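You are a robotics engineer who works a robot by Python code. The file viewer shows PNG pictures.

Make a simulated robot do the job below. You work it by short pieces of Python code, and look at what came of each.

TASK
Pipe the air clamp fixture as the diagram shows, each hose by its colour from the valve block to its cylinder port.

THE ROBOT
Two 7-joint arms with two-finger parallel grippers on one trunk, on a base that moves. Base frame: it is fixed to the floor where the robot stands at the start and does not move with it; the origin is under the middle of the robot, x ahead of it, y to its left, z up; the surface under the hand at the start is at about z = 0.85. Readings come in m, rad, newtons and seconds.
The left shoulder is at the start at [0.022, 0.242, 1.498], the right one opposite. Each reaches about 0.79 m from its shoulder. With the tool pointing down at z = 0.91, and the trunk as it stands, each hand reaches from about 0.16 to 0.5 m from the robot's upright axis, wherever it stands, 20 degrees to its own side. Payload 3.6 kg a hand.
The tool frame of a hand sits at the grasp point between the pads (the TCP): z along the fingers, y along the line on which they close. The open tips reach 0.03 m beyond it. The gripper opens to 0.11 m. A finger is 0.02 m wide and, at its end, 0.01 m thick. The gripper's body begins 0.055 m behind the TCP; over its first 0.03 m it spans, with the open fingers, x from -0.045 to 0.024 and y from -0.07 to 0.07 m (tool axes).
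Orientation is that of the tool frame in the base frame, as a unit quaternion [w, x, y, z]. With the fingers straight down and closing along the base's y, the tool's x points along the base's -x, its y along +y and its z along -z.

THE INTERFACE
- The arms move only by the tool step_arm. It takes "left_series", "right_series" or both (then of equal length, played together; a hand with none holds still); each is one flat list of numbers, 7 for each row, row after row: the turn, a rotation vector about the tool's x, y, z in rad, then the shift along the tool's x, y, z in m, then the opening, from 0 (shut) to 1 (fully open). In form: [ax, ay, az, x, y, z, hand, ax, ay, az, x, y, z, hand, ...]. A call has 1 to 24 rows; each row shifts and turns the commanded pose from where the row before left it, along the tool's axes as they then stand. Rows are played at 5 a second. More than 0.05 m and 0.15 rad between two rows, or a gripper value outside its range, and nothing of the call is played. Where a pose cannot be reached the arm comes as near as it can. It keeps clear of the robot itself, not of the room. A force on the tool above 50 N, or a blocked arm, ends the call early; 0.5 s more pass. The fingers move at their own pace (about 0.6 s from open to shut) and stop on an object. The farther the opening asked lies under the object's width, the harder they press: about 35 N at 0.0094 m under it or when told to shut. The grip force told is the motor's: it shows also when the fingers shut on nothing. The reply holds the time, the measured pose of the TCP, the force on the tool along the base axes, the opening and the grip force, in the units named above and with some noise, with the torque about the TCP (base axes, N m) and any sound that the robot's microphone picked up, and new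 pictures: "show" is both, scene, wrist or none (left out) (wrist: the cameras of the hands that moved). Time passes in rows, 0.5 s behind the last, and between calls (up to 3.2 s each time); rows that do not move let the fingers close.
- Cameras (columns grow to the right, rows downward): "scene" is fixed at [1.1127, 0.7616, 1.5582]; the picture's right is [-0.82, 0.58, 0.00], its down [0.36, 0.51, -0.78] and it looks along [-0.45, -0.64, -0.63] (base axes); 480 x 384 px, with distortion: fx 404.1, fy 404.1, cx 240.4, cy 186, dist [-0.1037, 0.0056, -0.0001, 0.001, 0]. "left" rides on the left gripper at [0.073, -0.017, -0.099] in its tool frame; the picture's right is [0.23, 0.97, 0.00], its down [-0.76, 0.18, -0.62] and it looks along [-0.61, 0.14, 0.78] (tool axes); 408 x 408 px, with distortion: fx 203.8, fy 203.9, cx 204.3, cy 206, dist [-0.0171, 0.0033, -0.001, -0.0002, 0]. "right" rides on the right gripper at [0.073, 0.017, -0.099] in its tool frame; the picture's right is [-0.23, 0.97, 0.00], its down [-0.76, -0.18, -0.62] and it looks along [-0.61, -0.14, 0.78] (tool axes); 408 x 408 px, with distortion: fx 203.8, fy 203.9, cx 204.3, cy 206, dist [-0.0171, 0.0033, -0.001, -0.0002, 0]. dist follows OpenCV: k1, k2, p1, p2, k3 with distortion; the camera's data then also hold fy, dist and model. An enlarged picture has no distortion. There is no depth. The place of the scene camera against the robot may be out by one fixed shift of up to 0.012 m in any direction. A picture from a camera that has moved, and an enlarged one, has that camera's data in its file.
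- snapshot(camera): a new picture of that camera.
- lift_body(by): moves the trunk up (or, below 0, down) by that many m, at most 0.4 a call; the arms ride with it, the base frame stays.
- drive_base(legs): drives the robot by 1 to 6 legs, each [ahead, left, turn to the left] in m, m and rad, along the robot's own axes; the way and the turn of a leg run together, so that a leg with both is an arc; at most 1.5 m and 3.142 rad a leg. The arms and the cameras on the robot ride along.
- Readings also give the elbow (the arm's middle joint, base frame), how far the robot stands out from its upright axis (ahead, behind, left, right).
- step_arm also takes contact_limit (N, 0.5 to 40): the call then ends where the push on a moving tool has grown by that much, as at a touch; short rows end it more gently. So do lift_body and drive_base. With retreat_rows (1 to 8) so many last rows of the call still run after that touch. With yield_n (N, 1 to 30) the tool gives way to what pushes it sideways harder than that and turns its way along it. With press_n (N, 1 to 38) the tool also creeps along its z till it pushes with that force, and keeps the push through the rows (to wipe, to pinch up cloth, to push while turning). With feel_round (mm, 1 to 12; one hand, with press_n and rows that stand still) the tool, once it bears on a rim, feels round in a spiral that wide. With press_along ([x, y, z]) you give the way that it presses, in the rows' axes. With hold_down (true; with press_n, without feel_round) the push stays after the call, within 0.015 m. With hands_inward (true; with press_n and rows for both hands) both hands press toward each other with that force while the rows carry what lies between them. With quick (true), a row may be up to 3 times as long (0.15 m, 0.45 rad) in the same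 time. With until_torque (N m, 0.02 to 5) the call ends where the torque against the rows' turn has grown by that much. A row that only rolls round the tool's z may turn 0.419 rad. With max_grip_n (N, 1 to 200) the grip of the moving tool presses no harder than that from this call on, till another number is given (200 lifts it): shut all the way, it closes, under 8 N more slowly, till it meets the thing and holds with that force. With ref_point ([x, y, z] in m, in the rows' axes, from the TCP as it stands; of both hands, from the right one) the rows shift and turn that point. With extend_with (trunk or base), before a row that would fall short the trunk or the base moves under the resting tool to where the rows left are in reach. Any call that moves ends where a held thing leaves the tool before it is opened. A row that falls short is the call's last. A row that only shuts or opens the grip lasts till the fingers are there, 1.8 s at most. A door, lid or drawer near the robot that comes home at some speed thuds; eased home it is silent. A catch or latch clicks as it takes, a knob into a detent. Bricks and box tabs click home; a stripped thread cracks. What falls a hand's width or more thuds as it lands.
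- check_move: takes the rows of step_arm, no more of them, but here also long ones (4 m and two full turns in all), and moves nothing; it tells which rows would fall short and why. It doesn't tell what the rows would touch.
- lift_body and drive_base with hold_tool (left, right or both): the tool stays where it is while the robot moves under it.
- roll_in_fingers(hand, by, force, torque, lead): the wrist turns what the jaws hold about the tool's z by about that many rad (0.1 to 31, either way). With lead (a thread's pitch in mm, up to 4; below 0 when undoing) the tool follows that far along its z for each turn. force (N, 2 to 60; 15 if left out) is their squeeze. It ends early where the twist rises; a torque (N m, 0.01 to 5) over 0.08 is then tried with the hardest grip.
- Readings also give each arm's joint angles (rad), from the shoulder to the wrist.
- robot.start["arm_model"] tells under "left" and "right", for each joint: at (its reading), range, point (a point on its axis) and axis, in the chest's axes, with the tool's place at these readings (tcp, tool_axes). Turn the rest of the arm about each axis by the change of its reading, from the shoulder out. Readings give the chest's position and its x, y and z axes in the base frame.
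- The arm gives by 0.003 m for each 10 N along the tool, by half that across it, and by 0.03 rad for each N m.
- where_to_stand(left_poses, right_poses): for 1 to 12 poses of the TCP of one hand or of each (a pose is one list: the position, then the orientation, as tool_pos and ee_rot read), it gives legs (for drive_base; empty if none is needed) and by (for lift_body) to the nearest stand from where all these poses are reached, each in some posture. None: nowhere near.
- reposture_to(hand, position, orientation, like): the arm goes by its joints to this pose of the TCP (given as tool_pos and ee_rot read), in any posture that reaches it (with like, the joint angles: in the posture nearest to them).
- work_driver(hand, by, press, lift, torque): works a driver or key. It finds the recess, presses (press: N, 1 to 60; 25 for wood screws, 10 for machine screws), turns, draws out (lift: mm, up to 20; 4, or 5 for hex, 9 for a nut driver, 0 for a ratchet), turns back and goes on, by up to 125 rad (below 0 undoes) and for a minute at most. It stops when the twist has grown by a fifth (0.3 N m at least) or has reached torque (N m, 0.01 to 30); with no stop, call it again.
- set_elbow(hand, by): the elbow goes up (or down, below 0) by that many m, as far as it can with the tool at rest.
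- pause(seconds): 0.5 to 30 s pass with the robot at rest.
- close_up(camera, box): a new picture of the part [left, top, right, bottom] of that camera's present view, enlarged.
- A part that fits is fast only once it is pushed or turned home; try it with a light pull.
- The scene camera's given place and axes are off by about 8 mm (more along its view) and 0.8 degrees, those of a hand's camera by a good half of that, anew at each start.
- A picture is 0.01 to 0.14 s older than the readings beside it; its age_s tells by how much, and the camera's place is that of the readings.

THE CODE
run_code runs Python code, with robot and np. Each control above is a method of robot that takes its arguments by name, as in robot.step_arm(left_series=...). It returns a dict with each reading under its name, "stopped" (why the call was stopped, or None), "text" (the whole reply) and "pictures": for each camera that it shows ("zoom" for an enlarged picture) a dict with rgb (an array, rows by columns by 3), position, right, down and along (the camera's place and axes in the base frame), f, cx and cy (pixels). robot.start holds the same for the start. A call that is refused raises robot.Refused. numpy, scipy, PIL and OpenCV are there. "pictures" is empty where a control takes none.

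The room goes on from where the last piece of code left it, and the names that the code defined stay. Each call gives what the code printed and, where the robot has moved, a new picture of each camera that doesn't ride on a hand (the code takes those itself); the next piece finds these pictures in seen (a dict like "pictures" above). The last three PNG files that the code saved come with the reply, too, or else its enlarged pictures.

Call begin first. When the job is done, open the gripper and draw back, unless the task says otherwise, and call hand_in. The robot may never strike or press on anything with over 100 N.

Request:
begin()

```text
The code runs in /workdir/runs/start0.
clock: 0.0
left_tool_pos: [0.3672, 0.1855, 1.0282]
left_ee_rot: [0.0, 0.0, 1.0, 0.0]
left_contact_force: [0.5, 0.4, 0.6]
left_torque: [-0.04, 0.0, -0.02]
left_gripper_width: 0.1099
left_gripper_force: 0.1
left_joint angles: [0.101, -0.079, -0.101, 1.662, 0.71, -2.204, 0.874]
left_elbow: [0.0816, 0.2141, 1.1916]
right_tool_pos: [0.3894, -0.1312, 1.0381]
right_ee_rot: [-0.001, 0.0, 1.0, 0.001]
right_contact_force: [0.7, -0.5, 0.8]
right_torque: [0.01, 0.01, -0.01]
right_gripper_width: 0.1098
right_gripper_force: 0.1
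right_joint angles: [1.197, 0.464, -1.941, 1.557, -2.292, 1.236, -2.224]
right_elbow: [0.2888, -0.3578, 1.3805]
trunk travel left (down, up): [-0.611, 0.152]
robot x, y, heading: [0.0008, 0.0016, -0.001]
stands out: [0.449, 0.282, 0.299, 0.431]
chest position: [0.0017, 0.0005, 1.4966]
chest axes: [[1.0, 0.0, -0.0062], [0.0, 1.0, 0.0], [0.0062, 0.0, 1.0]]
at 0 s; pictures: scene
```

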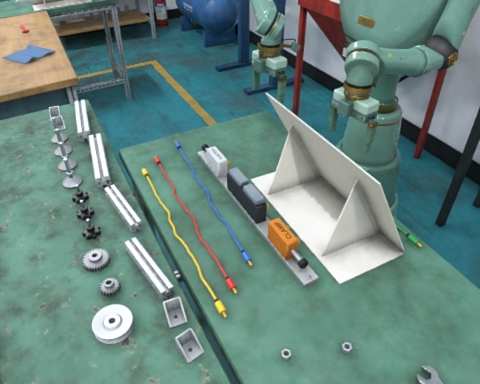

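```python
from PIL import Image
import cv2
print(robot.start.keys())
print(robot.start['arm_model'])
def save(p,name,scale=1):
    im=Image.fromarray(p['rgb'])
    if scale!=1: im=im.resize((int(im.width*scale),int(im.height*scale)),Image.LANCZOS)
    im.save(name)
l=robot.snapshot(camera='left'); r=robot.snapshot(camera='right')
print(l['text']); print({k:v for k,v in l['pictures']['left'].items() if k!='rgb'})
save(l['pictures']['left'],'l.png',2); save(r['pictures']['right'],'r.png',2)
z=robot.close_up(camera='scene',box=[120,90,440,346]); print(z['text']); save(z['pictures']['zoom'],'z.png'); print(z['pictures']['zoom']['rgb'].shape)
```

```text
dict_keys(['stopped', 'text', 'clock', 'left_tool_pos', 'left_ee_rot', 'left_contact_force', 'left_torque', 'left_gripper_width', 'left_gripper_force', 'left_joint angles', 'left_elbow', 'right_tool_pos', 'right_ee_rot', 'right_contact_force', 'right_torque', 'right_gripper_width', 'right_gripper_force', 'right_joint angles', 'right_elbow', 'trunk travel left (down, up)', 'robot x, y, heading', 'stands out', 'chest position', 'chest axes', 'pictures', 'arm_model'])
{'left': {'at': [0.10175, -0.07784, -0.10193, 1.66243, 0.71052, -2.20383, 0.87493], 'range': [[-1.15192, 2.96706], [-0.40143, 2.56563], [-2.56563, 2.56563], [0.03491, 2.51327], [-2.86234, 2.86234], [-2.86234, 2.86234], [-3.00197, 3.00197]], 'point': [[0.0195, 0.1737, 0.0003], [0.0195, 0.2418, 0.0002], [0.029, 0.2345, -0.0926], [0.08, 0.2145, -0.306], [0.1755, 0.2033, -0.3161], [0.3665, 0.1849, -0.2771], [0.3668, 0.1849, -0.3321]], 'axis': [[0.0, -1.0, 0.0], [0.9948, 0.0, 0.1019], [-0.1016, 0.0778, 0.9918], [-0.1092, -0.9918, 0.0666], [-0.9754, 0.094, -0.1994], [-0.6677, -0.555, 0.4962], [-0.0062, 0.0002, 1.0]], 'slides': [False, False, False, False, False, False,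 False], 'tcp': [0.3677, 0.1849, -0.4671], 'tool_axes': [[-1.0, 0.0001, -0.0062], [0.0001, 1.0, -0.0002], [0.0062, -0.0002, -1.0]]}, 'right': {'at': [1.19782, 0.46461, -1.94098, 1.55666, -2.29232, 1.23552, -2.22407], 'range': [[-1.15192, 2.96706], [-0.40143, 2.56563], [-2.56563, 2.56563], [0.03491, 2.51327], [-2.86234, 2.86234], [-2.86234, 2.86234], [-3.00197, 3.00197]], 'point': [[0.0195, -0.1736, 0.0003], [0.0195, -0.2417, 0.0003], [0.0974, -0.2836, -0.0302], [0.2868, -0.3571, -0.1156], [0.3357, -0.2943, -0.1703], [0.3884, -0.1323, -0.267], [0.3887, -0.1322, -0.322]], 'axis': [[0.0, -1.0, 0.0], [-0.3641, 0.0, -0.9313], [0.8327, -0.448, -0.3255], [0.4904, 0.3234, 0.8093], [0.269, 0.8271, -0.4935], [-0.6849, 0.5276, -0.5026], [0.0053, 0.0023, -1.0]], 'slides': [False, False, False, False, False, False, False], 'tcp': [0.3894, -0.1319, -0.457], 'tool_axes': [[-1.0, 0.0001, -0.0053], [0.0001, 1.0, 0.0023], [0.0053, 0.0023, -1.0]]}}
taken
{'position': array([0.2951, 0.1691, 1.1255]), 'right': array([-2.265e-01,  9.740e-01,  8.000e-04]), 'down': array([0.7622, 0.1767, 0.6228]), 'along': array([ 0.6065,  0.1416, -0.7824]), 'f': 203.8, 'cx': 204.3, 'cy': 206.0, 'fy': 203.9, 'dist': array([-0.0171,  0.0033, -0.001 , -0.0002,  0.    ]), 'model': 'radial', 'age_s': 0.037}
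1.44 times; it has an f, cx and cy of its own
(384, 480, 3)
at 0 s; pictures: l.png, r.png, z.png
```

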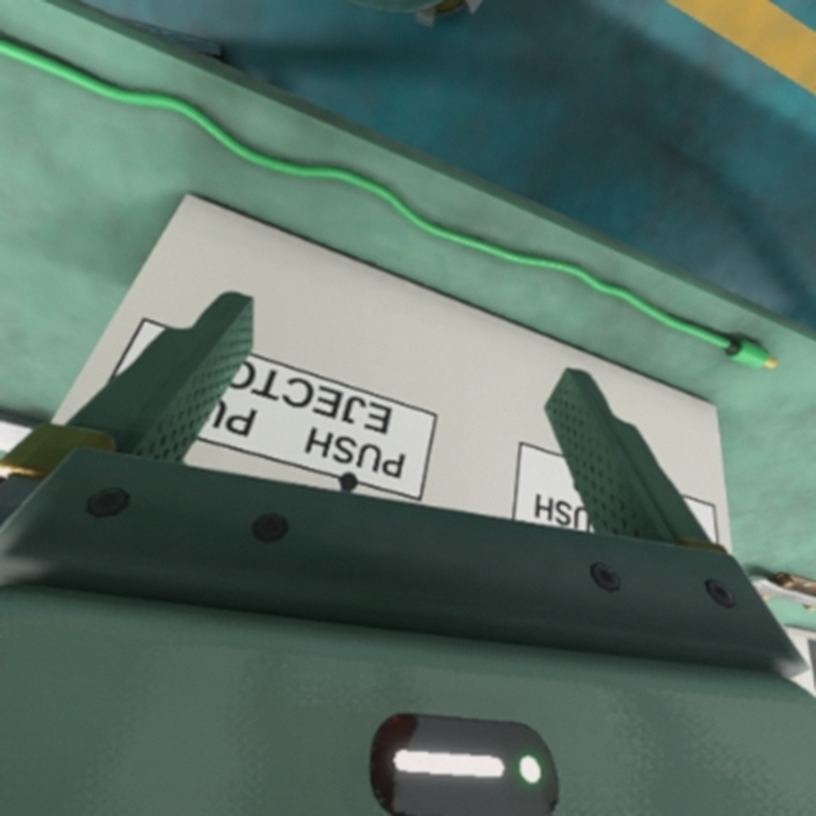

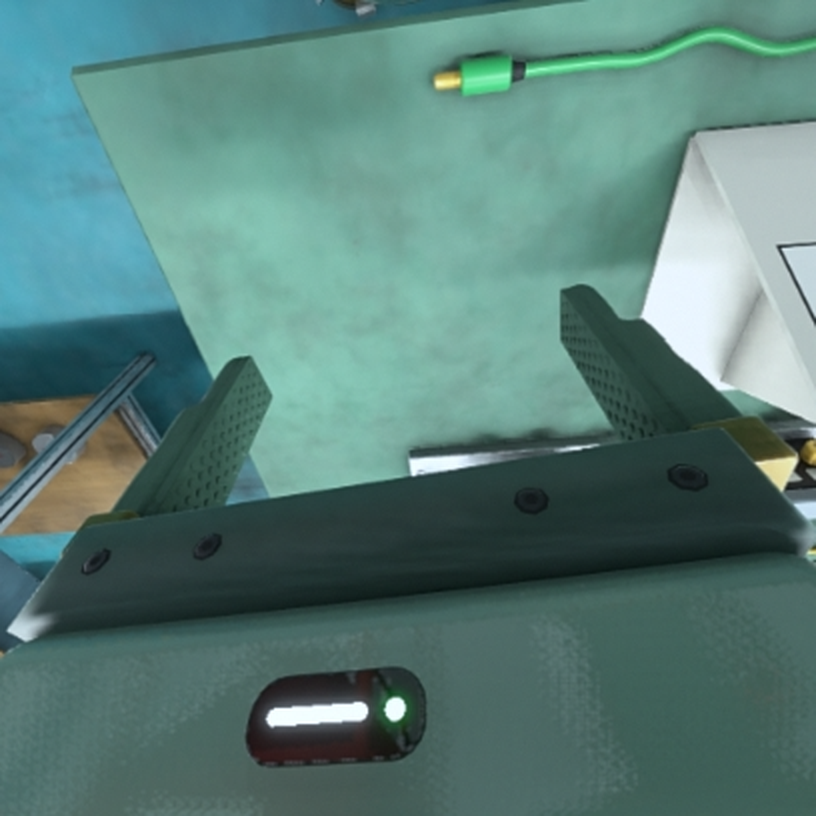

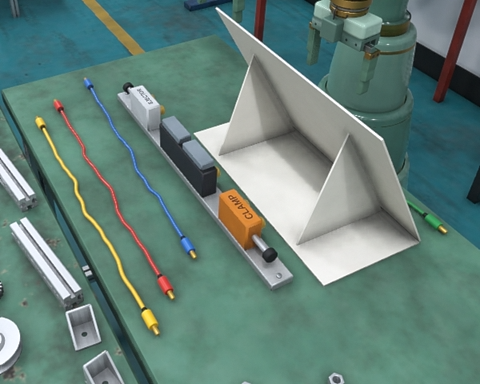

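```python
from scipy.spatial.transform import Rotation as Rot
np.set_printoptions(precision=4,suppress=True,linewidth=160)
def q2R(q): return Rot.from_quat([q[1],q[2],q[3],q[0]]).as_matrix()
def R2q(R):
    q=Rot.from_matrix(R).as_quat(); return [float(q[3]),float(q[0]),float(q[1]),float(q[2])]
def Kof(p): return np.array([[p['f'],0,p['cx']],[0,p.get('fy',p['f']),p['cy']],[0,0,1.]])
def Dof(p): return np.array(p.get('dist',np.zeros(5)),float) if p.get('dist') is not None else np.zeros(5)
def ray(p,u,v):
    x=cv2.undistortPoints(np.array([[[u,v]]],float),Kof(p),Dof(p))[0,0]
    d=np.array(p['right'])*x[0]+np.array(p['down'])*x[1]+np.array(p['along'])
    return np.array(p['position']),d/np.linalg.norm(d)
def onz(p,u,v,z):
    o,d=ray(p,u,v); return o+d*(z-o[2])/d[2]
def proj(p,X):
    X=np.atleast_2d(X)-np.array(p['position'])
    C=np.stack([X@np.array(p['right']),X@np.array(p['down']),X@np.array(p['along'])],1)
    return cv2.projectPoints(C,np.zeros(3),np.zeros(3),Kof(p),Dof(p))[0][:,0]
def tri(obs):
    A=np.zeros((3,3));b=np.zeros(3)
    for p,u,v in obs:
        o,d=ray(p,u,v);M=np.eye(3)-np.outer(d,d);A+=M;b+=M@o
    X=np.linalg.solve(A,b)
    return X,[np.round(proj(p,X)[0]-[u,v],1).tolist() for p,u,v in obs]
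S0=robot.start['pictures']['scene']
print({k:v for k,v in S0.items() if k!='rgb'})
Z=z['pictures']['zoom']
for n,(u,v) in dict(stand1=(324,285),stand2=(420,240),stand3=(194,134),plate1=(272,290),plate2=(293,277),plate3=(117,96),yel1=(157,333),yel2=(38,119),red1=(172,298),red2=(56,101),blu1=(195,257),blu2=(85,80),grn=(446,232),tab=(2,91),tab2=(215,36)).items():
    print(n,onz(Z,u,v,0.85))
for nm,box in dict(a=[190,135,270,199],b=[215,160,295,224],c=[255,205,335,269]).items():
    zz=robot.close_up(camera='scene',box=box); save(zz['pictures']['zoom'],nm+'.png',1.5)
```

```text
{'position': array([1.1127, 0.7616, 1.5582]), 'right': array([-0.8172,  0.5763,  0.    ]), 'down': array([ 0.3607,  0.5115, -0.7799]), 'along': array([-0.4495, -0.6374, -0.6259]), 'f': 404.1, 'cx': 240.4, 'cy': 186.0, 'fy': 404.1, 'dist': array([-0.1037,  0.0056, -0.0001,  0.001 ,  0.    ]), 'model': 'radial', 'age_s': 0.075}
stand1 [0.6225 0.4414 0.85  ]
stand2 [0.4312 0.4679 0.85  ]
stand3 [0.5636 0.0349 0.85  ]
plate1 [0.6919 0.4035 0.85  ]
plate2 [0.6499 0.404  0.85  ]
plate3 [ 0.6203 -0.1685  0.85  ]
yel1 [0.8706 0.3658 0.85  ]
yel2 [ 0.7949 -0.1894  0.85  ]
red1 [0.8207 0.3301 0.85  ]
red2 [ 0.7362 -0.2271  0.85  ]
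blu1 [0.7477 0.2876 0.85  ]
blu2 [ 0.6465 -0.265   0.85  ]
grn [0.3821 0.4814 0.85  ]
tab [ 0.8157 -0.33    0.85  ]
tab2 [ 0.2823 -0.2583  0.85  ]
at 0 s; pictures: a.png, b.png, c.png
```

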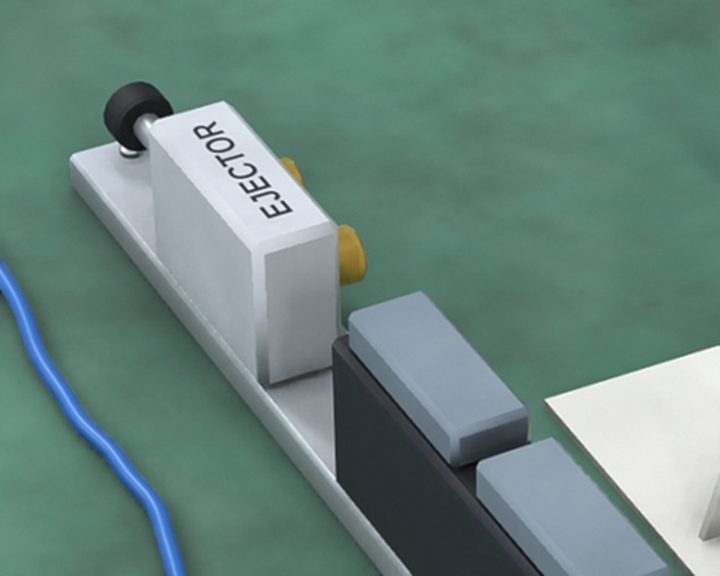

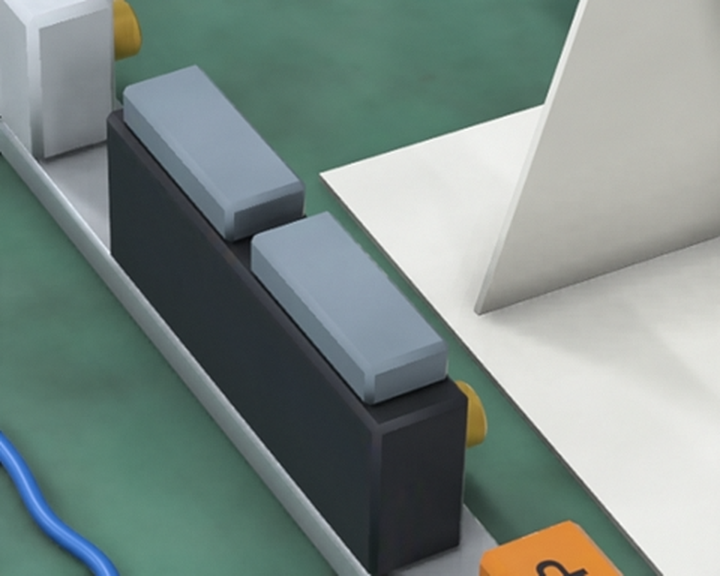

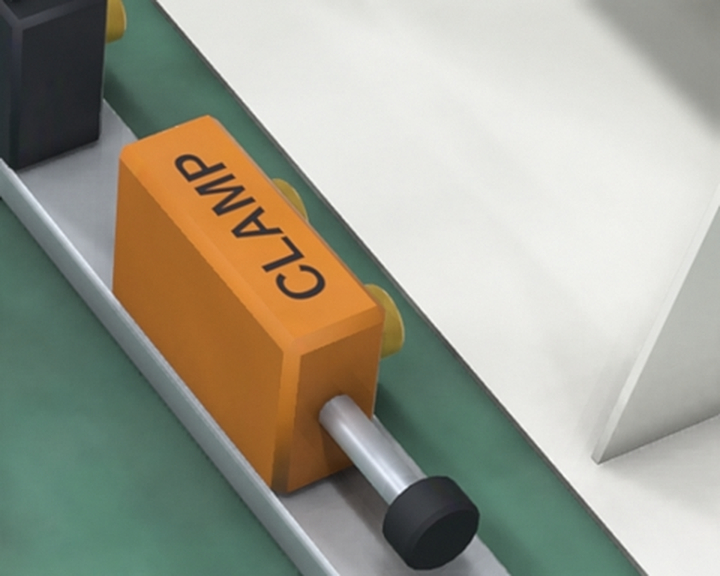

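```python
L0=l['pictures']['left'];R0=r['pictures']['right']
print('board bottom corners',onz(L0,189/2,194/2,.85),onz(L0,716/2,405/2,.85))
print('from right',onz(R0,694/2,131/2,.85), onz(R0,640/2,318/2,.85))
print(tri([(L0,716/2,405/2),(Z,420,240)]))
print(tri([(L0,189/2,194/2),(R0,694/2,131/2)]))
print('green ends',onz(L0,776/2,364/2,.857),onz(R0,434/2,81/2,.857),onz(Z,446,232,.857))
print('table corner',onz(R0,73/2,72/2,.85),onz(Z,215,36,.85))
print('plate', onz(R0,410/2,450/2,.86))
for zt in [1.0,1.03,1.06,1.09,1.12]:
    print(zt,onz(Z,384,139,zt),onz(Z,216,8,zt))
```

```text
board bottom corners [0.3738 0.0503 0.85  ] [0.4416 0.4751 0.85  ]
from right [0.3716 0.0456 0.85  ] [0.4893 0.0279 0.85  ]
(array([0.438 , 0.4698, 0.8559]), [[0.8, -0.1], [-0.8, 0.1]])
(array([0.3738, 0.0484, 0.8455]), [[-0.1, -1.1], [0.1, 1.2]])
green ends [0.3923 0.486  0.857 ] [ 0.3152 -0.0995  0.857 ] [0.3893 0.4842 0.857 ]
table corner [ 0.2659 -0.2902  0.85  ] [ 0.2823 -0.2583  0.85  ]
plate [ 0.575  -0.1727  0.86  ]
1.0 [0.4477 0.3679 1.    ] [ 0.3796 -0.1395  1.    ]
1.03 [0.4835 0.3891 1.03  ] [ 0.419 -0.091  1.03 ]
1.06 [0.5192 0.4102 1.06  ] [ 0.4584 -0.0426  1.06  ]
1.09 [0.555  0.4314 1.09  ] [0.4978 0.0058 1.09  ]
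1.12 [0.5907 0.4525 1.12  ] [0.5372 0.0543 1.12  ]
at 0 s; pictures: none, as the robot has not moved
```

```python
ST={'r':robot.start}
def upd(r):
    if 'left_tool_pos' in r: ST['r']=r
    return r
def pose(h):
    r=ST['r']; return np.array(r[h+'_tool_pos'],float),q2R(r[h+'_ee_rot'])
GR={'left':1.0,'right':1.0}
def rows_to(p0,Ra,p1,Rb,g,step=0.03,astep=0.1,n=None):
    rv=Rot.from_matrix(Ra.T@Rb).as_rotvec()
    if n is None: n=int(max(1,np.ceil(np.linalg.norm(p1-p0)/step),np.ceil(np.linalg.norm(rv)/astep)))
    out=[];Rc=Ra.copy()
    for i in range(n):
        d=Rc.T@((p1-p0)/n)
        out.append(list(rv/n)+list(d)+[g])
        Rc=Rc@Rot.from_rotvec(rv/n).as_matrix()
    return out
def flat(rows): return [float(x) for r_ in rows for x in r_]
def brief(r,h):
    print(h,'t',r.get('clock'),'pos',np.array(r[h+'_tool_pos']),'q',np.array(r[h+'_ee_rot']),'F',r[h+'_contact_force'],'T',r[h+'_torque'],'w',r[h+'_gripper_width'],'gf',r[h+'_gripper_force'],'stop',r['stopped'])
def move(h,p=None,R=None,g=None,step=0.03,astep=0.1,quiet=False,**kw):
    p0,Ra=pose(h)
    p=p0 if p is None else np.array(p,float); R=Ra if R is None else R
    if g is not None: GR[h]=g
    rows=rows_to(p0,Ra,p,R,GR[h],step,astep)
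    for i in range(0,len(rows),24):
        r=upd(robot.step_arm(**{h+'_series':flat(rows[i:i+24])},show='none',**kw))
        if r['stopped']: break
    if not quiet or r['stopped']:
        brief(r,h)
        p1,R1=pose(h); print('   err mm',np.round((p1-p)*1000,1),'deg',round(np.degrees(Rot.from_matrix(R1.T@R).magnitude()),2))
    return r
def check(h,p,R):
    p0,Ra=pose(h); rows=rows_to(p0,Ra,np.array(p,float),R,GR[h],0.08,0.25)
    r=robot.check_move(**{h+'_series':flat(rows)}); return r['text']
RD=q2R([0,0,1,0])
def Rz(a): return Rot.from_euler('z',a,degrees=True).as_matrix()
def Ry(a): return Rot.from_euler('y',a,degrees=True).as_matrix()
def Rx(a): return Rot.from_euler('x',a,degrees=True).as_matrix()
def snap(h,name=None,scale=2,rot=False):
    p=robot.snapshot(camera=h)['pictures'][h]
    if name:
        im=Image.fromarray(p['rgb']).resize((int(p['rgb'].shape[1]*scale),int(p['rgb'].shape[0]*scale)),Image.LANCZOS)
        if rot: im=im.rotate(180)
        im.save(name)
    return p
Rl=Ry(-55)@RD
print(Rl)
print(check('left',[0.37,0.27,1.2],Rl))
```

```text
[[-0.5736  0.      0.8192]
 [ 0.      1.      0.    ]
 [-0.8192  0.     -0.5736]]
every row is in reach
at 0 s; pictures: scene
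```

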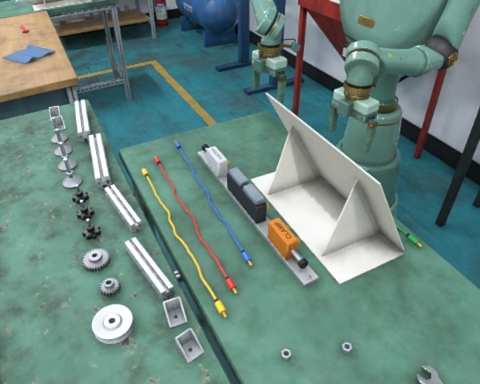

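```python
move('left',[0.36,0.22,1.13])
move('left',[0.36,0.27,1.13],Rz(-9)@Ry(-45)@RD)
P1=snap('left','l.png',2,True)
```

```text
left t 2.3 pos [0.3607 0.2182 1.1302] q [0. 0. 1. 0.] F [0.2, 0.6, -0.4] T [0.05, 0.0, -0.02] w 0.1099 gf 0.1 stop None
   err mm [ 0.7 -1.8  0.2] deg 0.0
left t 4.4 pos [0.3588 0.2705 1.1289] q [ 0.381  0.071  0.921 -0.03 ] F [-0.3, 0.0, -0.2] T [0.01, -0.03, -0.01] w 0.1099 gf 0.2 stop None
   err mm [-1.2  0.5 -1.1] deg 0.18
at 4 s; pictures: scene, l.png
```

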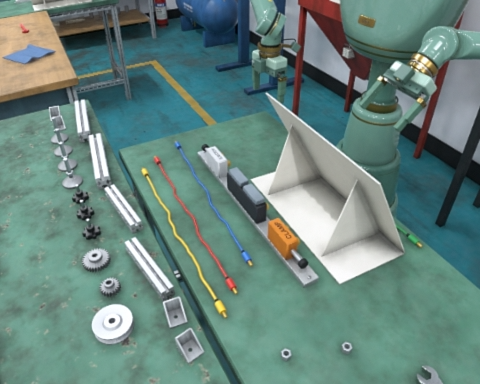

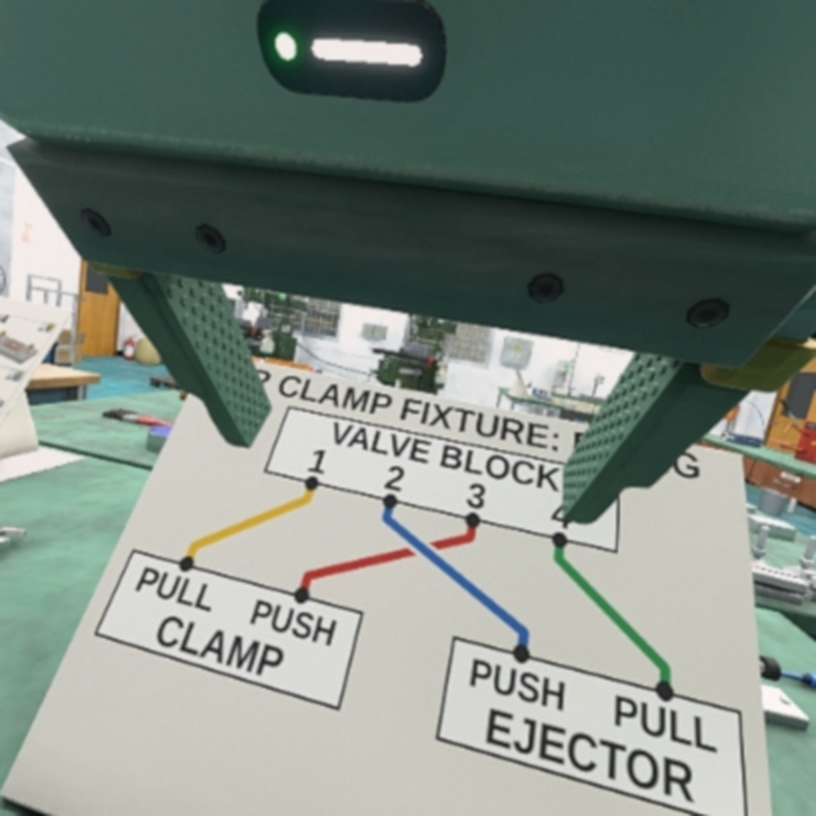

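```python
move('left',[0.36,0.33,1.18],Rz(20)@Ry(-55)@RD)
P2=snap('left','l.png',2,True)
print(check('right',[0.45,-0.12,1.02],Rz(15)@Ry(-40)@RD))
move('right',[0.43,-0.14,1.02],Rz(15)@Ry(-40)@RD)
P3=snap('right','r.png',2,True)
```

```text
left t 6.1 pos [0.3604 0.3309 1.1811] q [ 0.456 -0.152  0.873  0.078] F [-0.1, 0.0, 0.4] T [-0.03, 0.01, -0.01] w 0.1099 gf 0.0 stop None
   err mm [0.4 0.9 1.1] deg 0.37
right hand would fall short: row 3 (row 3: joint 5 at its end (1 is at the shoulder); short by 0.021 m and 0.244 rad; another posture of the arm reaches the last pose; with extend_with the robot looks for a place from which the rows are in reach)
right t 8.0 pos [ 0.4151 -0.138   1.026 ] q [ 0.215 -0.078  0.973  0.027] F [-0.1, -0.3, 0.5] T [0.01, 0.02, -0.01] w 0.1098 gf 0.0 stop None
   err mm [-14.9   2.    6. ] deg 15.98
at 8 s; pictures: scene, l.png, r.png
```

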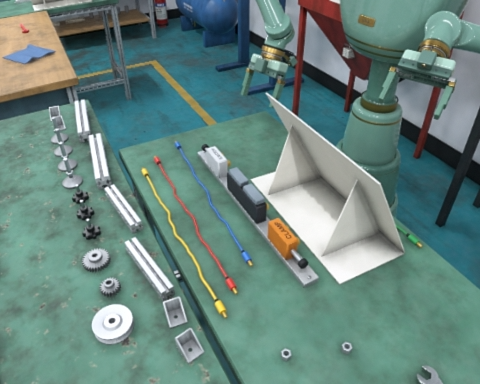

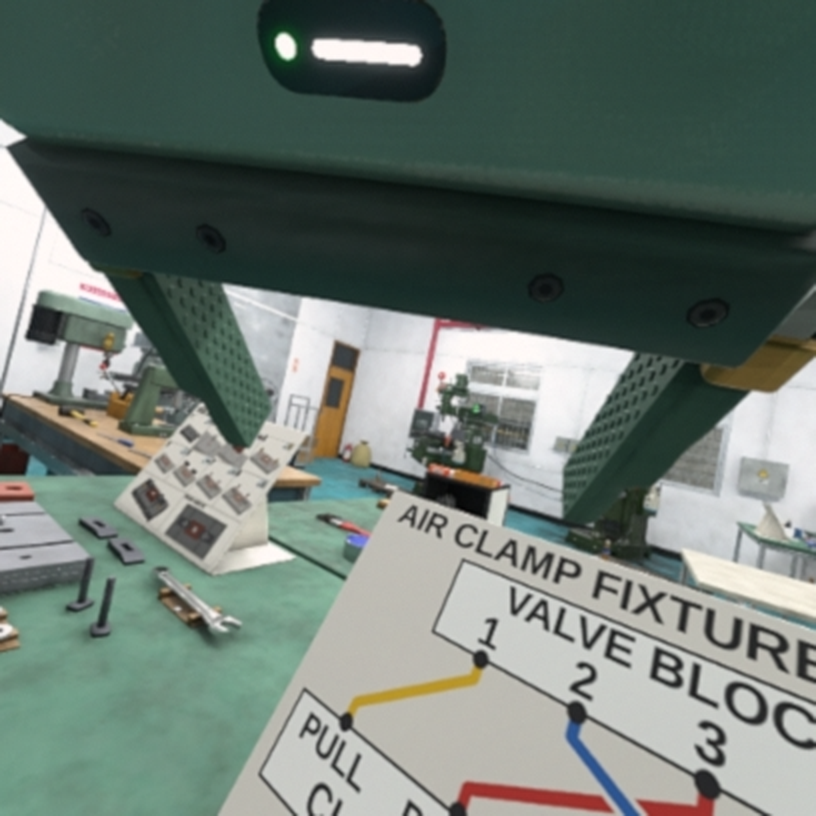

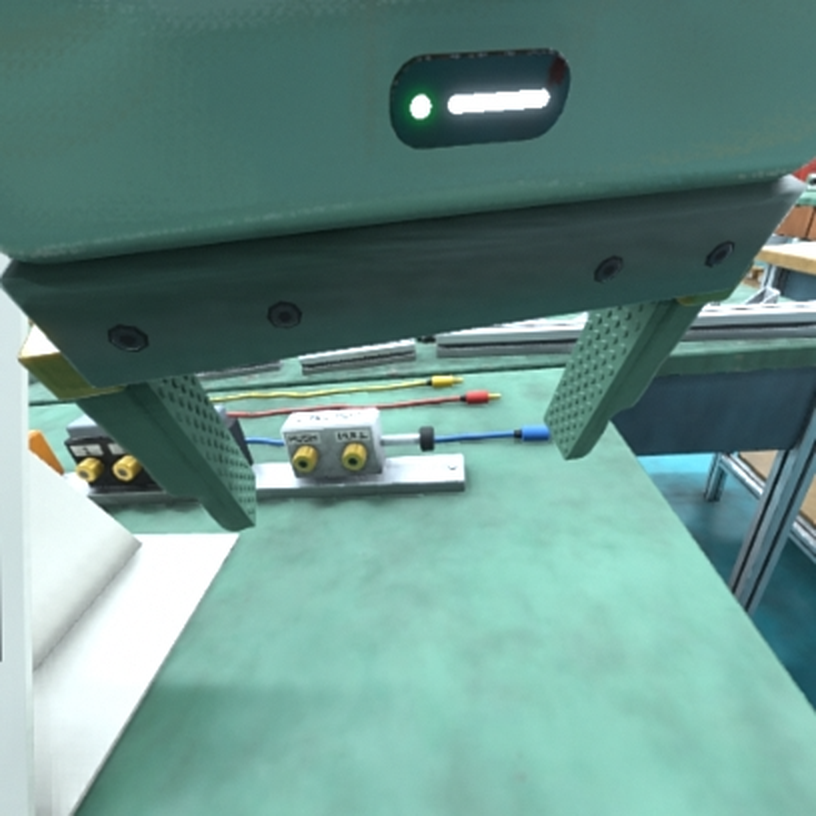

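```python
def zoom(h,box,name=None,rot=False,scale=1.5):
    p=robot.close_up(camera=h,box=[int(b) for b in box])['pictures']['zoom']
    if name:
        im=Image.fromarray(p['rgb']); im=im.resize((int(im.width*scale),int(im.height*scale)),Image.LANCZOS)
        if rot: im=im.rotate(180)
        im.save(name)
    return p
Za=zoom('right',[205,145,275,215],'a.png',True,2)
Zb=zoom('right',[320,140,400,220],'b.png',True,2)
Zc=zoom('right',[120,170,190,240],'c.png',True,2)
print({k:v for k,v in Za.items() if k!='rgb'},Za['rgb'].shape)
print(ST['r']['text'])
```

```text
{'position': array([ 0.3054, -0.1387,  1.0858]), 'right': array([0.0453, 0.9924, 0.1141]), 'down': array([ 0.4543, -0.1223,  0.8824]), 'along': array([ 0.8897,  0.0119, -0.4564]), 'f': 1184.2, 'cx': -4.4, 'cy': 355.1, 'age_s': 0.035} (408, 408, 3)
clock: 8.0
left_tool_pos: [0.3605, 0.3308, 1.1808]
left_ee_rot: [0.457, -0.15, 0.873, 0.077]
left_contact_force: [-0.1, -0.3, -0.6]
left_torque: [0.0, 0.02, 0.02]
left_gripper_width: 0.1099
left_gripper_force: 0.1
left_joint angles: [-0.3, 0.737, -0.272, 2.349, 0.164, -1.457, 1.513]
left_elbow: [-0.0236, 0.4464, 1.267]
right_tool_pos: [0.4151, -0.138, 1.026]
right_ee_rot: [0.215, -0.078, 0.973, 0.027]
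right_contact_force: [-0.1, -0.3, 0.5]
right_torque: [0.01, 0.02, -0.01]
right_gripper_width: 0.1098
right_gripper_force: 0.0
right_joint angles: [1.374, 0.382, -2.386, 1.681, -2.862, 0.878, -1.48]
right_elbow: [0.3096, -0.3402, 1.418]
right hand out of reach, approached as far as the arm can: row 6 (row 6: joint 5 at its end (1 is at the shoulder); short by 0.006 m and 0.087 rad)
right joints allow a turn about the tool's z of: [4.712, -1.745]
trunk travel left (down, up): [-0.611, 0.152]
robot x, y, heading: [0.0008, 0.0015, -0.001]
stands out: [0.446, 0.282, 0.522, 0.414]
chest position: [0.0025, 0.0007, 1.4999]
chest axes: [[1.0, -0.0001, -0.0061], [0.0001, 1.0, -0.0003], [0.0061, 0.0003, 1.0]]
at 8 s; pictures: a.png, b.png, c.png
```

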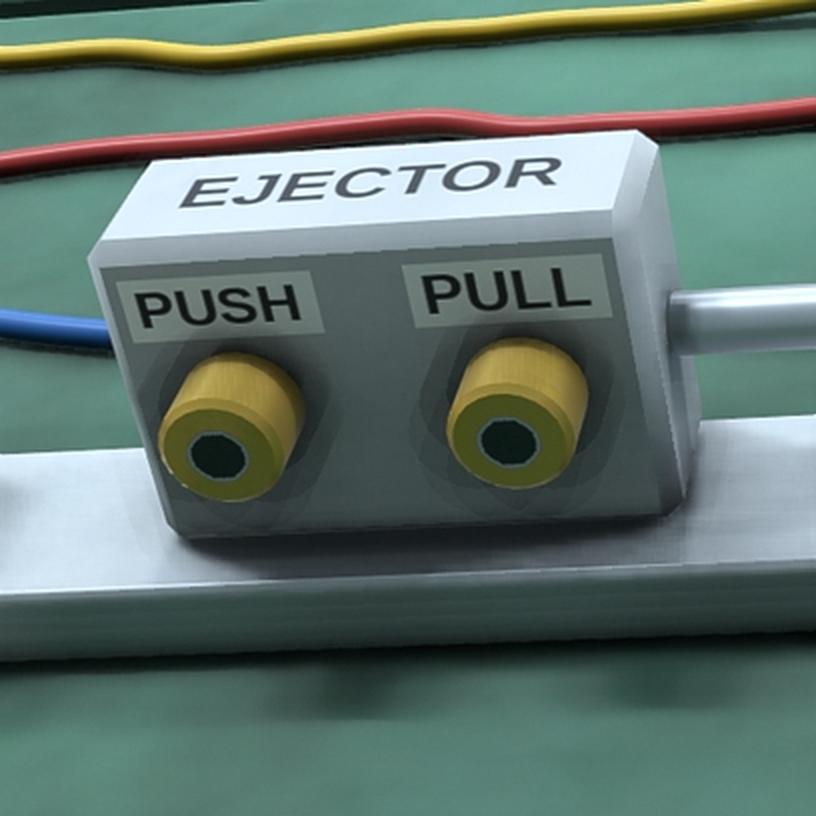

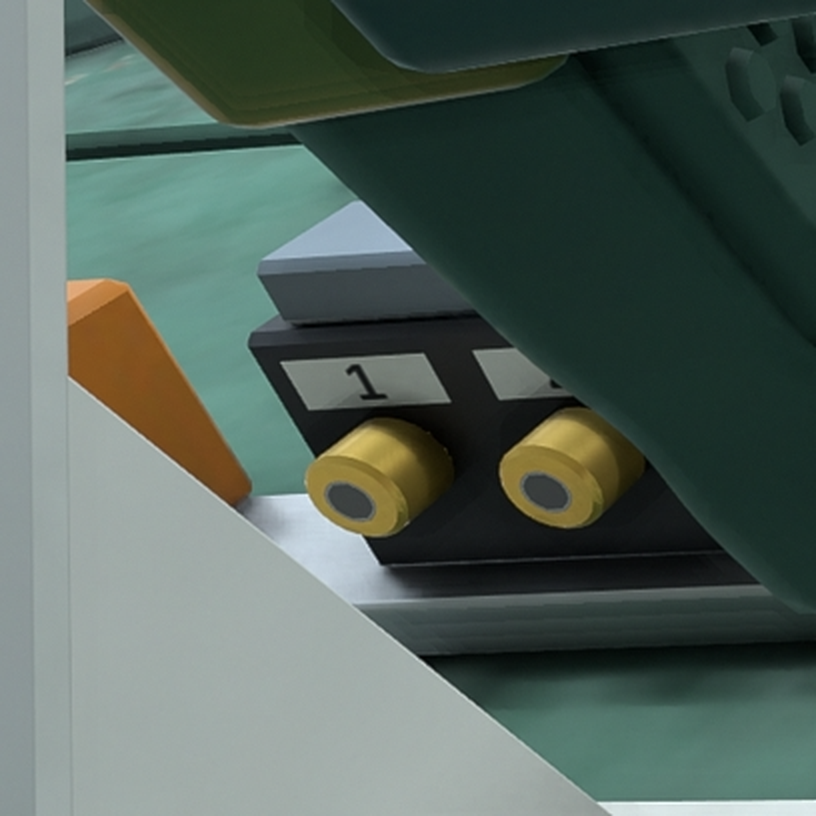

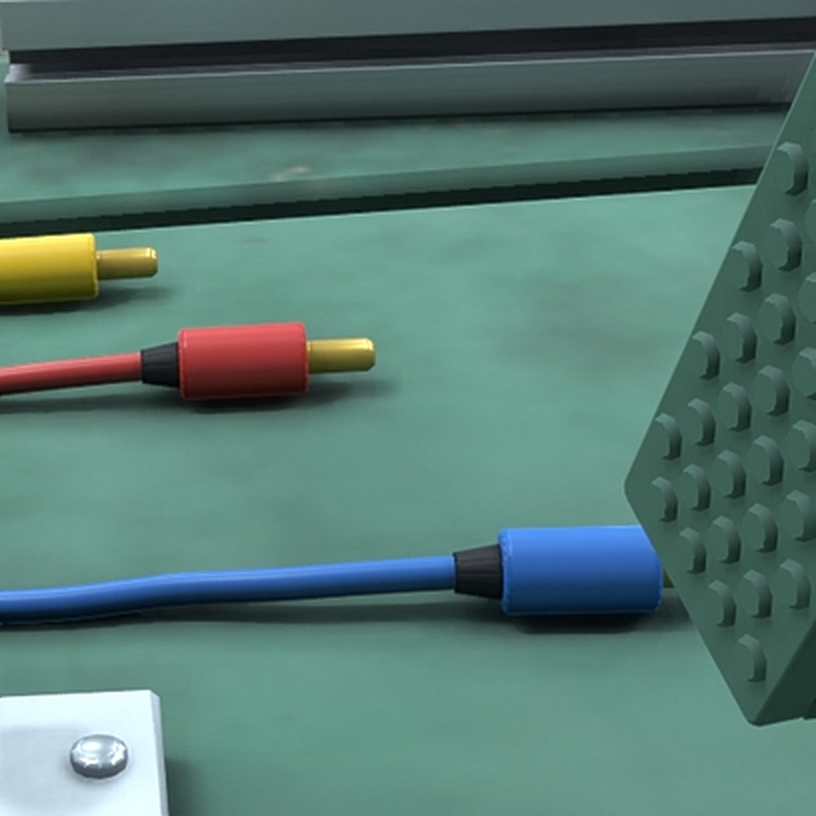

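```python
print('table front edge',[onz(L0,u/2,v/2,.85) for u,v in [(60,12),(408,170),(800,325)]],[onz(R0,u/2,v/2,.85) for u,v in [(75,73),(300,42),(560,3)]])
print('table right edge',[onz(R0,u/2,v/2,.85) for u,v in [(75,73),(270,495)]],[onz(P3,407-u/2,407-v/2,.85) for u,v in [(610,422),(800,700)]])
qd=R2q(Rz(-9)@RD)
for nm,p in dict(ej=[0.55,-0.06,0.89],v=[0.58,0.13,0.89],cl=[0.6,0.3,0.89],yelR=[0.8,-0.18,0.86],yelL=[0.87,0.35,0.86]).items():
    for h in ['left','right']:
        r=robot.where_to_stand(**{h+'_poses':[p+qd]}); print(nm,h,r['text'])
```

```text
table front edge [array([ 0.3037, -0.004 ,  0.85  ]), array([0.3316, 0.1775, 0.85  ]), array([0.3618, 0.4856, 0.85  ])] [array([ 0.2665, -0.2895,  0.85  ]), array([ 0.2833, -0.1647,  0.85  ]), array([ 0.2991, -0.0311,  0.85  ])]
table right edge [array([ 0.2665, -0.2895,  0.85  ]), array([ 0.6152, -0.3365,  0.85  ])] [array([ 0.6629, -0.3428,  0.85  ]), array([ 0.4034, -0.3072,  0.85  ])]
ej left legs: [[0.075, -0.075, 0.0]]
by: -0.3
ej right legs: []
by: -0.4
v left legs: [[0.075, 0.0, 0.0]]
by: -0.3
v right legs: [[0.15, 0.075, 0.0]]
by: -0.3
cl left legs: [[0.075, 0.0, 0.0]]
by: -0.3
cl right legs: [[0.225, 0.225, 0.0]]
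by: -0.3
yelR left legs: [[0.075, -0.075, 0.0], [0.0, 0.0, -1.047]]
by: -0.4
yelR right legs: [[0.225, 0.15, 0.0], [0.0, 0.0, 0.262]]
by: -0.3
yelL left legs: [[0.225, 0.15, 0.0], [0.0, 0.0, -0.524]]
by: -0.3
yelL right legs: [[0.225, 0.225, 0.0], [0.0, 0.0, 1.047]]
by: -0.3
at 8 s; pictures: scene
```

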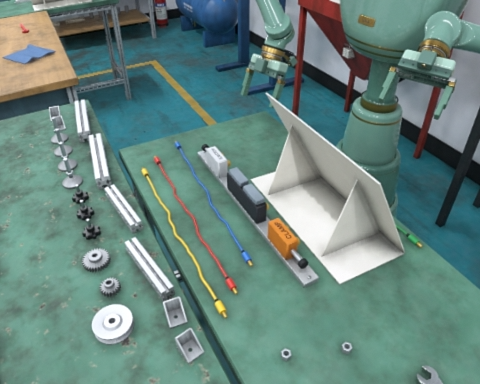

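```python
def unrot(U,V,s=2,W=408): return (W*s-1-U+0.5)/s-0.5,(W*s-1-V+0.5)/s-0.5
print('TL',tri([(P2,*unrot(393,490)),(Z,384,139)]))
print('TR',tri([(P1,*unrot(743,455)),(Z,216,8)]))
print('BL',tri([(P1,*unrot(3,797)),(L0,716/2,405/2)]))
print('base back right',tri([(P3,*unrot(239,533)),(Z,194,134)]))
print('plate front right',tri([(P3,*unrot(464,482)),(R0,410/2,450/2)]))
for u,v in [(286,354),(347,347),(428,376)]: print('nut',onz(S0,u,v,.855))
AM=robot.start['arm_model']
def fk(h,q,full=False):
    m=AM[h];R=np.eye(3);t=np.zeros(3);pts=[];axs=[]
    for i in range(7):
        a=np.array(m['axis'][i]);a=a/np.linalg.norm(a);p=np.array(m['point'][i])
        pts.append(R@p+t);axs.append(R@a)
        Ri=Rot.from_rotvec(a*(q[i]-m['at'][i])).as_matrix()
        t=R@(p-Ri@p)+t;R=R@Ri
    P=R@np.array(m['tcp'])+t;RR=R@np.array(m['tool_axes']).T
    return (P,RR,np.array(pts),np.array(axs)) if full else (P,RR)
def chest():
    r=ST['r'];return np.array(r['chest position']),np.array(r['chest axes']).T
c,C=chest()
for h in ['left','right']:
    P,RR=fk(h,ST['r'][h+'_joint angles']);print(c+C@P,pose(h)[0],np.degrees(Rot.from_matrix((C@RR).T@pose(h)[1]).magnitude()))
from scipy.optimize import least_squares
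def ik(h,p,R,q0,cC=None,w=0.002):
    c,C=chest() if cC is None else cC
    pl=C.T@(np.array(p)-c);Rl=C.T@R
    rg=np.array(AM[h]['range']);lo=rg[:,0]+0.03;hi=rg[:,1]-0.03
    q0=np.clip(q0,lo+1e-3,hi-1e-3)
    def f(q):
        P,RR=fk(h,q);return np.r_[P-pl,0.3*Rot.from_matrix(RR@Rl.T).as_rotvec(),w*(q-q0)]
    s=least_squares(f,q0,bounds=(lo,hi),max_nfev=60)
    return s.x,np.linalg.norm(s.fun[:6])
def iks(h,p,R,n=30,cC=None):
    rg=np.array(AM[h]['range']);out=[];rs=np.random.RandomState(0)
    c,C=chest() if cC is None else cC
    for i in range(n):
        q,e=ik(h,p,R,rs.uniform(rg[:,0],rg[:,1])*0.6+rg.mean(1)*0.4,cC,0.0005)
        if e<0.002:
            mg=min((q-rg[:,0]).min(),(rg[:,1]-q).min())
            out.append((mg,q,c+C@fk(h,q,True)[2][3]))
    out.sort(key=lambda x:-x[0]);return out
for mg,q,e in iks('right',[0.40,-0.12,1.05],RD)[:10]: print(round(mg,2),q,e)
```

```text
TL (array([0.5862, 0.4485, 1.1158]), [[0.7, 0.1], [-1.0, -0.4]])
TR (array([0.5173, 0.0292, 1.1098]), [[2.5, -2.4], [-0.1, -2.7]])
BL (array([0.436 , 0.4662, 0.8562]), [[-0.9, 2.6], [-0.1, -1.3]])
base back right (array([0.5635, 0.0241, 0.8458]), [[3.3, -2.9], [-3.2, -1.1]])
plate front right (array([ 0.5553, -0.1701,  0.8821]), [[1.2, -0.6], [-1.0, 0.6]])
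nut [0.8257 0.5012 0.855 ]
nut [0.7233 0.5584 0.855 ]
nut [0.6471 0.6891 0.855 ]
[0.3602 0.3314 1.1815] [0.3605 0.3308 1.1808] 0.10986117134131805
[ 0.4149 -0.1374  1.0266] [ 0.4151 -0.138   1.026 ] 0.13973063509323103
0.87 [ 0.9443  0.4688 -1.5278  1.524   1.4683 -1.5622  1.5784] [ 0.2579 -0.3559  1.3289]
0.84 [ 0.745   0.4342 -1.2345  1.5239  1.385  -1.7689  1.5457] [ 0.2276 -0.3473  1.2889]
0.76 [ 0.5883  0.3629 -0.9921  1.5238  1.2996 -1.9337  1.4986] [ 0.2005 -0.3289  1.2581]
0.69 [ 0.4844  0.2854 -0.8177  1.5238  1.2205 -2.0454  1.4465] [ 0.1803 -0.3084  1.2383]
0.65 [ 1.2064  0.4331 -1.9126  1.524   1.5699 -1.2725  1.5939] [ 0.2932 -0.347   1.3844]
0.6 [ 1.2223  0.4278 -1.9364  1.5242 -2.2602  1.2536 -2.2425] [ 0.2952 -0.3456  1.3879]
0.57 [ 0.3777  0.1657 -0.6151  1.5238  1.0974 -2.1571  1.3552] [ 0.157  -0.2759  1.2195]
0.57 [ 0.3766  0.1641 -0.6128  1.5238  1.0957 -2.1582  1.3539] [ 0.1567 -0.2754  1.2194]
0.5 [ 0.3332  0.0962 -0.5167  1.5238  1.0206 -2.1983  1.2943] [ 0.1463 -0.2566  1.2129]
0.44 [ 1.3446  0.3719 -2.1257  1.5241  1.6329 -1.0956  1.5881] [ 0.3101 -0.3313  1.4162]
at 8 s; pictures: none, as the robot has not moved
```

```python
move('right',[0.33,-0.33,1.15],RD)
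qs=iks('right',[0.33,-0.33,1.15],RD)
for mg,q,e in qs[:5]: print(round(mg,2),q,e)
print(check('left',[0.40,0.62,1.25],Rz(10)@Ry(-25)@RD))
move('left',[0.40,0.62,1.25],Rz(10)@Ry(-25)@RD)
P4=snap('left','l.png',2,True)
```

```text
right t 10.2 pos [ 0.3287 -0.3292  1.1492] q [-0.001  0.001  1.     0.005] F [-0.2, -0.2, 0.1] T [-0.02, 0.01, -0.04] w 0.1098 gf 0.1 stop None
   err mm [-1.3  0.8 -0.8] deg 0.6
0.45 [ 0.2145  0.9287 -0.4225  2.0665  1.6932 -2.1539  1.3985] [ 0.0873 -0.4848  1.3099]
0.45 [ 0.2296  0.9478 -0.4489  2.0666  1.69   -2.1252  1.3948] [ 0.0889 -0.4881  1.3149]
0.45 [ 0.2808  1.0018 -0.5327  2.0666  1.6816 -2.0426  1.3849] [ 0.0938 -0.497   1.3296]
0.45 [ 0.2913  1.0112 -0.549   2.0666  1.6802 -2.0279  1.3832] [ 0.0948 -0.4985  1.3323]
0.45 [ 0.3662  1.0663 -0.6589  2.0666  1.6725 -1.9389  1.3737] [ 0.1009 -0.5066  1.349 ]
every row is in reach
left t 12.9 pos [0.3976 0.6188 1.2475] q [ 0.214 -0.088  0.973  0.019] F [-0.4, 0.5, 0.6] T [0.0, 0.0, -0.06] w 0.1099 gf 0.0 stop None
   err mm [-2.4 -1.2 -2.5] deg 0.38
at 13 s; pictures: scene, l.png
```

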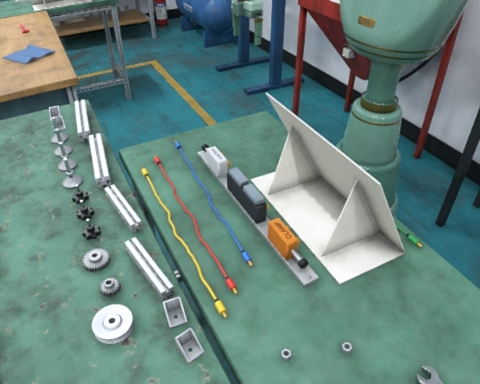

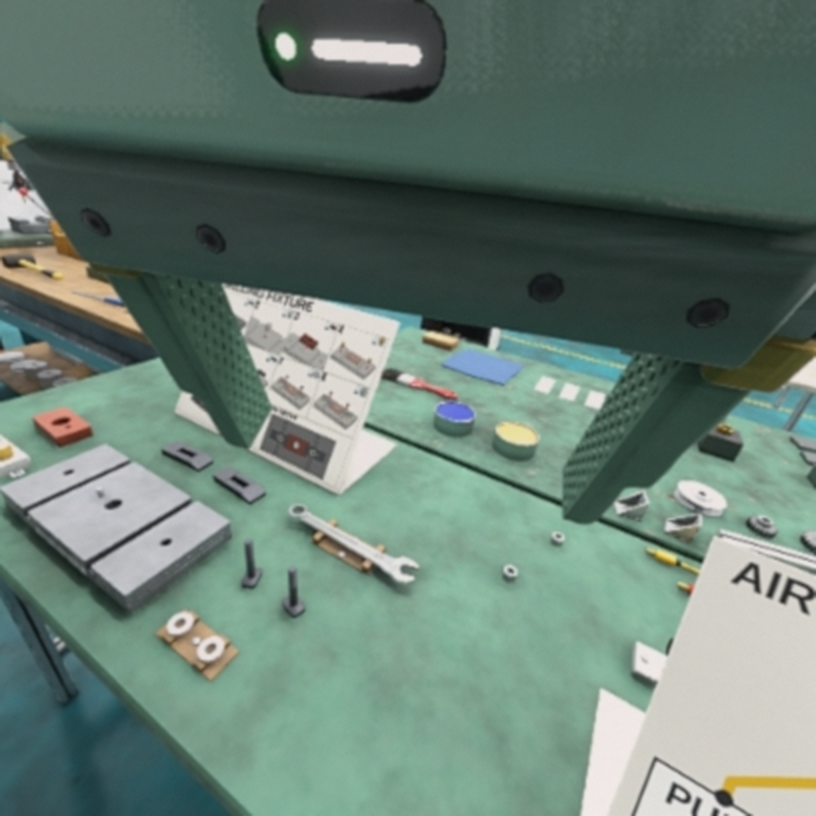

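```python
YAW=-8.0
U=Rz(YAW)[:,0];V=Rz(YAW)[:,1];UP=np.array([0,0,1.])
def uv(X): X=np.array(X); return np.array([X@U,X@V,X[2]])
def W(u,v,z): return u*U+v*V+z*UP
for n,(a,b) in dict(wash=(213,680),wash2=(238,648),bolt=(294,610),wrench=(415,575),nut=(510,573),nut2=(557,538),stand2=(338,492),edge=(250,815),edge2=(30,600),back=(560,505),back2=(370,428),basecorner=(601,689),plateL=(632,672)).items():
    print(n,uv(onz(P4,*unrot(a,b),.85)))
for n,X in dict(BR=[0.374,0.048,.85],BL=[0.438,0.469,.85],TL=[0.5862,0.4485,1.1158],corner=[0.2665,-0.2895,.85]).items(): print(n,uv(X))
def ortho(p,name,u0=0.2,u1=1.0,v0=-0.4,v1=1.0,res=0.0015,z=0.85):
    us=np.arange(u1,u0,-res);vs=np.arange(v1,v0,-res)
    UU,VV=np.meshgrid(us,vs,indexing='ij')
    X=UU[...,None]*U+VV[...,None]*V+z*UP
    pp=proj(p,X.reshape(-1,3)).reshape(len(us),len(vs),2).astype(np.float32)
    dep=(X-np.array(p['position']))@np.array(p['along'])
    rr=np.linalg.norm(X-np.array(p['position']),axis=-1)
    pp[dep<0.5*rr]=-10
    im=cv2.remap(p['rgb'],pp[...,0],pp[...,1],cv2.INTER_CUBIC)
    im=np.ascontiguousarray(im)
    g=0.1 if (u1-u0)>0.35 else 0.02
    for a in np.arange(np.ceil(u0/g)*g,u1,g):
        y=int(round((u1-a)/res));cv2.line(im,(0,y),(12,y),(255,255,0),1);cv2.putText(im,'%.2f'%a,(14,y+4),0,0.4,(255,255,0),1)
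    for a in np.arange(np.ceil(v0/g)*g,v1,g):
        x=int(round((v1-a)/res));cv2.line(im,(x,0),(x,12),(255,255,0),1);cv2.putText(im,'%.2f'%a,(x-14,24),0,0.4,(255,255,0),1)
    if name: Image.fromarray(im).save(name)
    return im
ortho(S0,'o.png',u1=1.2);
```

```text
wash [0.3389 0.8681 0.85  ]
wash2 [0.3749 0.8738 0.85  ]
bolt [0.4424 0.8562 0.85  ]
wrench [0.5711 0.7599 0.85  ]
nut [0.6505 0.6508 0.85  ]
nut2 [0.7605 0.608  0.85  ]
stand2 [0.6436 0.9493 0.85  ]
edge [0.288  0.7569 0.85  ]
edge2 [0.2811 1.1134 0.85  ]
back [0.8457 0.6203 0.85  ]
back2 [0.8491 1.0258 0.85  ]
basecorner [0.5562 0.5181 0.85  ]
plateL [0.5962 0.489  0.85  ]
BR [0.3637 0.0996 0.85  ]
BL [0.3685 0.5254 0.85  ]
TL [0.5181 0.5257 1.1158]
corner [ 0.3042 -0.2496  0.85  ]
at 13 s; pictures: o.png
```

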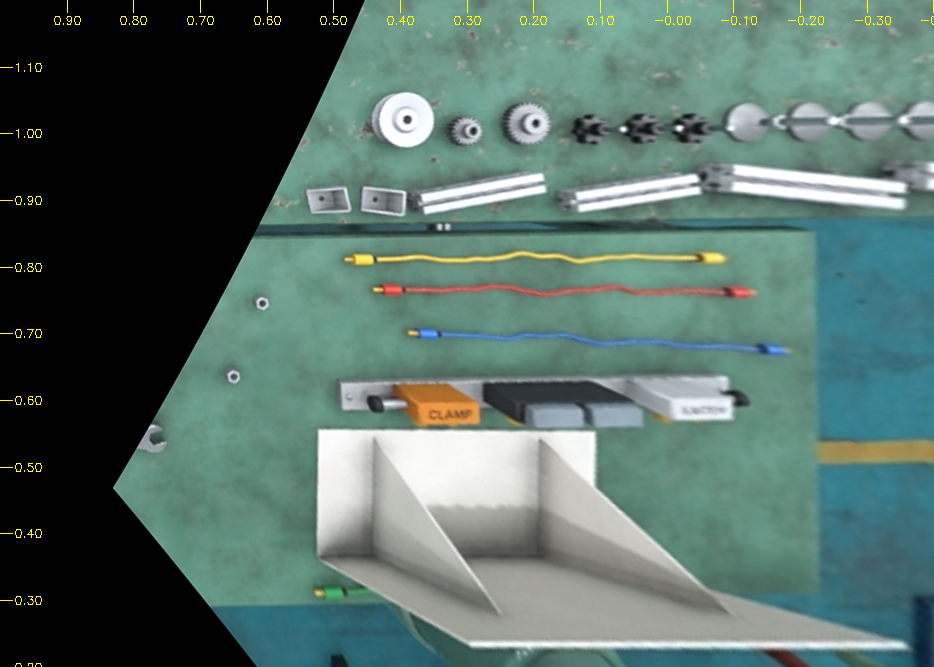

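```python
SV=Rz(-8.6)[:,1];SU=Rz(-8.6)[:,0]
BR=np.array([0.374,0.048,0.852]);BL=BR+0.425*SV
sl=np.sin(np.radians(29.7))*SU+np.cos(np.radians(29.7))*UP   # up the slope
nb=np.cross(SV,sl)
print(BL,nb, BL+0.3*sl)
def mkR(zv,xv):
    zv=zv/np.linalg.norm(zv);xv=xv-zv*(xv@zv);xv/=np.linalg.norm(xv);return np.stack([xv,np.cross(zv,xv),zv],1)
GL=BL+0.18*sl-0.012*SV;GRt=BR+0.18*sl+0.012*SV
for h,G,zs in [('left',GL,-1),('right',GRt,1)]:
  for tilt in [0,25]:
    for xs in [1,-1]:
        zv=zs*SV*np.cos(np.radians(tilt))-sl*np.sin(np.radians(tilt))
        Rg=mkR(zv,xs*sl)
        qs=iks(h,G,Rg,16)
        print(h,tilt,xs,[(round(a,2),np.round(b,2).tolist(),np.round(c,2).tolist()) for a,b,c in qs[:2]])
print(ST['r']['left_joint angles'],ST['r']['right_joint angles'])
```

```text
[0.4376 0.4682 0.852 ] [ 0.8589 -0.1299 -0.4955] [0.5845 0.446  1.1126]
left 0 1 []
left 0 -1 []
left 25 1 []
left 25 -1 []
right 0 1 []
right 0 -1 []
right 25 1 []
right 25 -1 []
[-0.634, 1.515, 0.445, 1.52, 1.78, -1.105, 0.426] [1.646, 1.161, -2.22, 2.072, -2.187, 1.23, -2.506]
at 13 s; pictures: none, as the robot has not moved
```

```python
r=upd(robot.reposture_to(hand='right',position=[0.33,-0.33,1.15],orientation=R2q(RD),like=[0.3,1.0,-0.55,2.07,1.68,-2.03,1.38]));print(r['text'])
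move('left',[0.33,0.55,1.25],Ry(-25)@RD)
move('right',[0.33,-0.36,1.25],Ry(-25)@RD)
TR=[]
for by in [-0.08,-0.08]:
    r=upd(robot.lift_body(by=by));print(r['stopped'],r['chest position'],r['chest axes'],r['left_tool_pos'],r['right_tool_pos'],r['stands out'],r['trunk travel left (down, up)']);TR.append(chest())
```

```text
clock: 18.0
left_tool_pos: [0.3976, 0.6189, 1.2472]
left_ee_rot: [0.214, -0.088, 0.973, 0.019]
left_contact_force: [-0.6, -0.4, 0.6]
left_torque: [0.03, 0.04, 0.02]
left_gripper_width: 0.1099
left_gripper_force: 0.1
left_joint angles: [-0.641, 1.515, 0.45, 1.522, 1.778, -1.105, 0.428]
left_elbow: [0.0378, 0.5512, 1.4753]
right_tool_pos: [0.3306, -0.33, 1.1504]
right_ee_rot: [-0.001, -0.001, 1.0, -0.001]
right_contact_force: [0.6, 0.0, -0.2]
right_torque: [-0.01, -0.01, -0.04]
right_gripper_width: 0.1098
right_gripper_force: 0.0
right_joint angles: [0.262, 0.993, -0.515, 2.072, 1.676, -2.053, 1.386]
right_elbow: [0.0914, -0.4956, 1.3291]
trunk travel left (down, up): [-0.611, 0.152]
robot x, y, heading: [0.0008, 0.0016, -0.001]
stands out: [0.43, 0.282, 0.689, 0.574]
chest position: [0.0025, 0.0006, 1.4976]
chest axes: [[1.0, 0.0, -0.0061], [0.0, 1.0, -0.0001], [0.0061, 0.0001, 1.0]]
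left t 19.2 pos [0.3323 0.5518 1.2529] q [ 0.219 -0.001  0.976  0.003] F [-0.2, 0.2, 0.3] T [0.01, 0.01, 0.03] w 0.1099 gf 0.1 stop None
   err mm [2.3 1.8 2.9] deg 0.47
right t 20.7 pos [ 0.3293 -0.3589  1.2509] q [0.218 0.    0.976 0.004] F [0.1, 0.6, 0.4] T [0.02, 0.02, 0.03] w 0.1098 gf 0.1 stop None
   err mm [-0.7  1.1  0.9] deg 0.49
None [0.0056, -0.0004, 1.4186] [[0.9998, 0.0, -0.0187], [0.0, 1.0, 0.0], [0.0187, 0.0, 0.9998]] [0.3308, 0.5509, 1.1736] [0.3304, -0.3589, 1.1704] [0.353, 0.282, 0.621, 0.623] [-0.531, 0.232]
None [0.015, 0.0007, 1.3387] [[0.999, 0.0, -0.0458], [0.0, 1.0, 0.0], [0.0458, 0.0, 0.999]] [0.3311, 0.5509, 1.0939] [0.3301, -0.3597, 1.0907] [0.353, 0.282, 0.621, 0.621] [-0.451, 0.312]
at 24 s; pictures: scene
```

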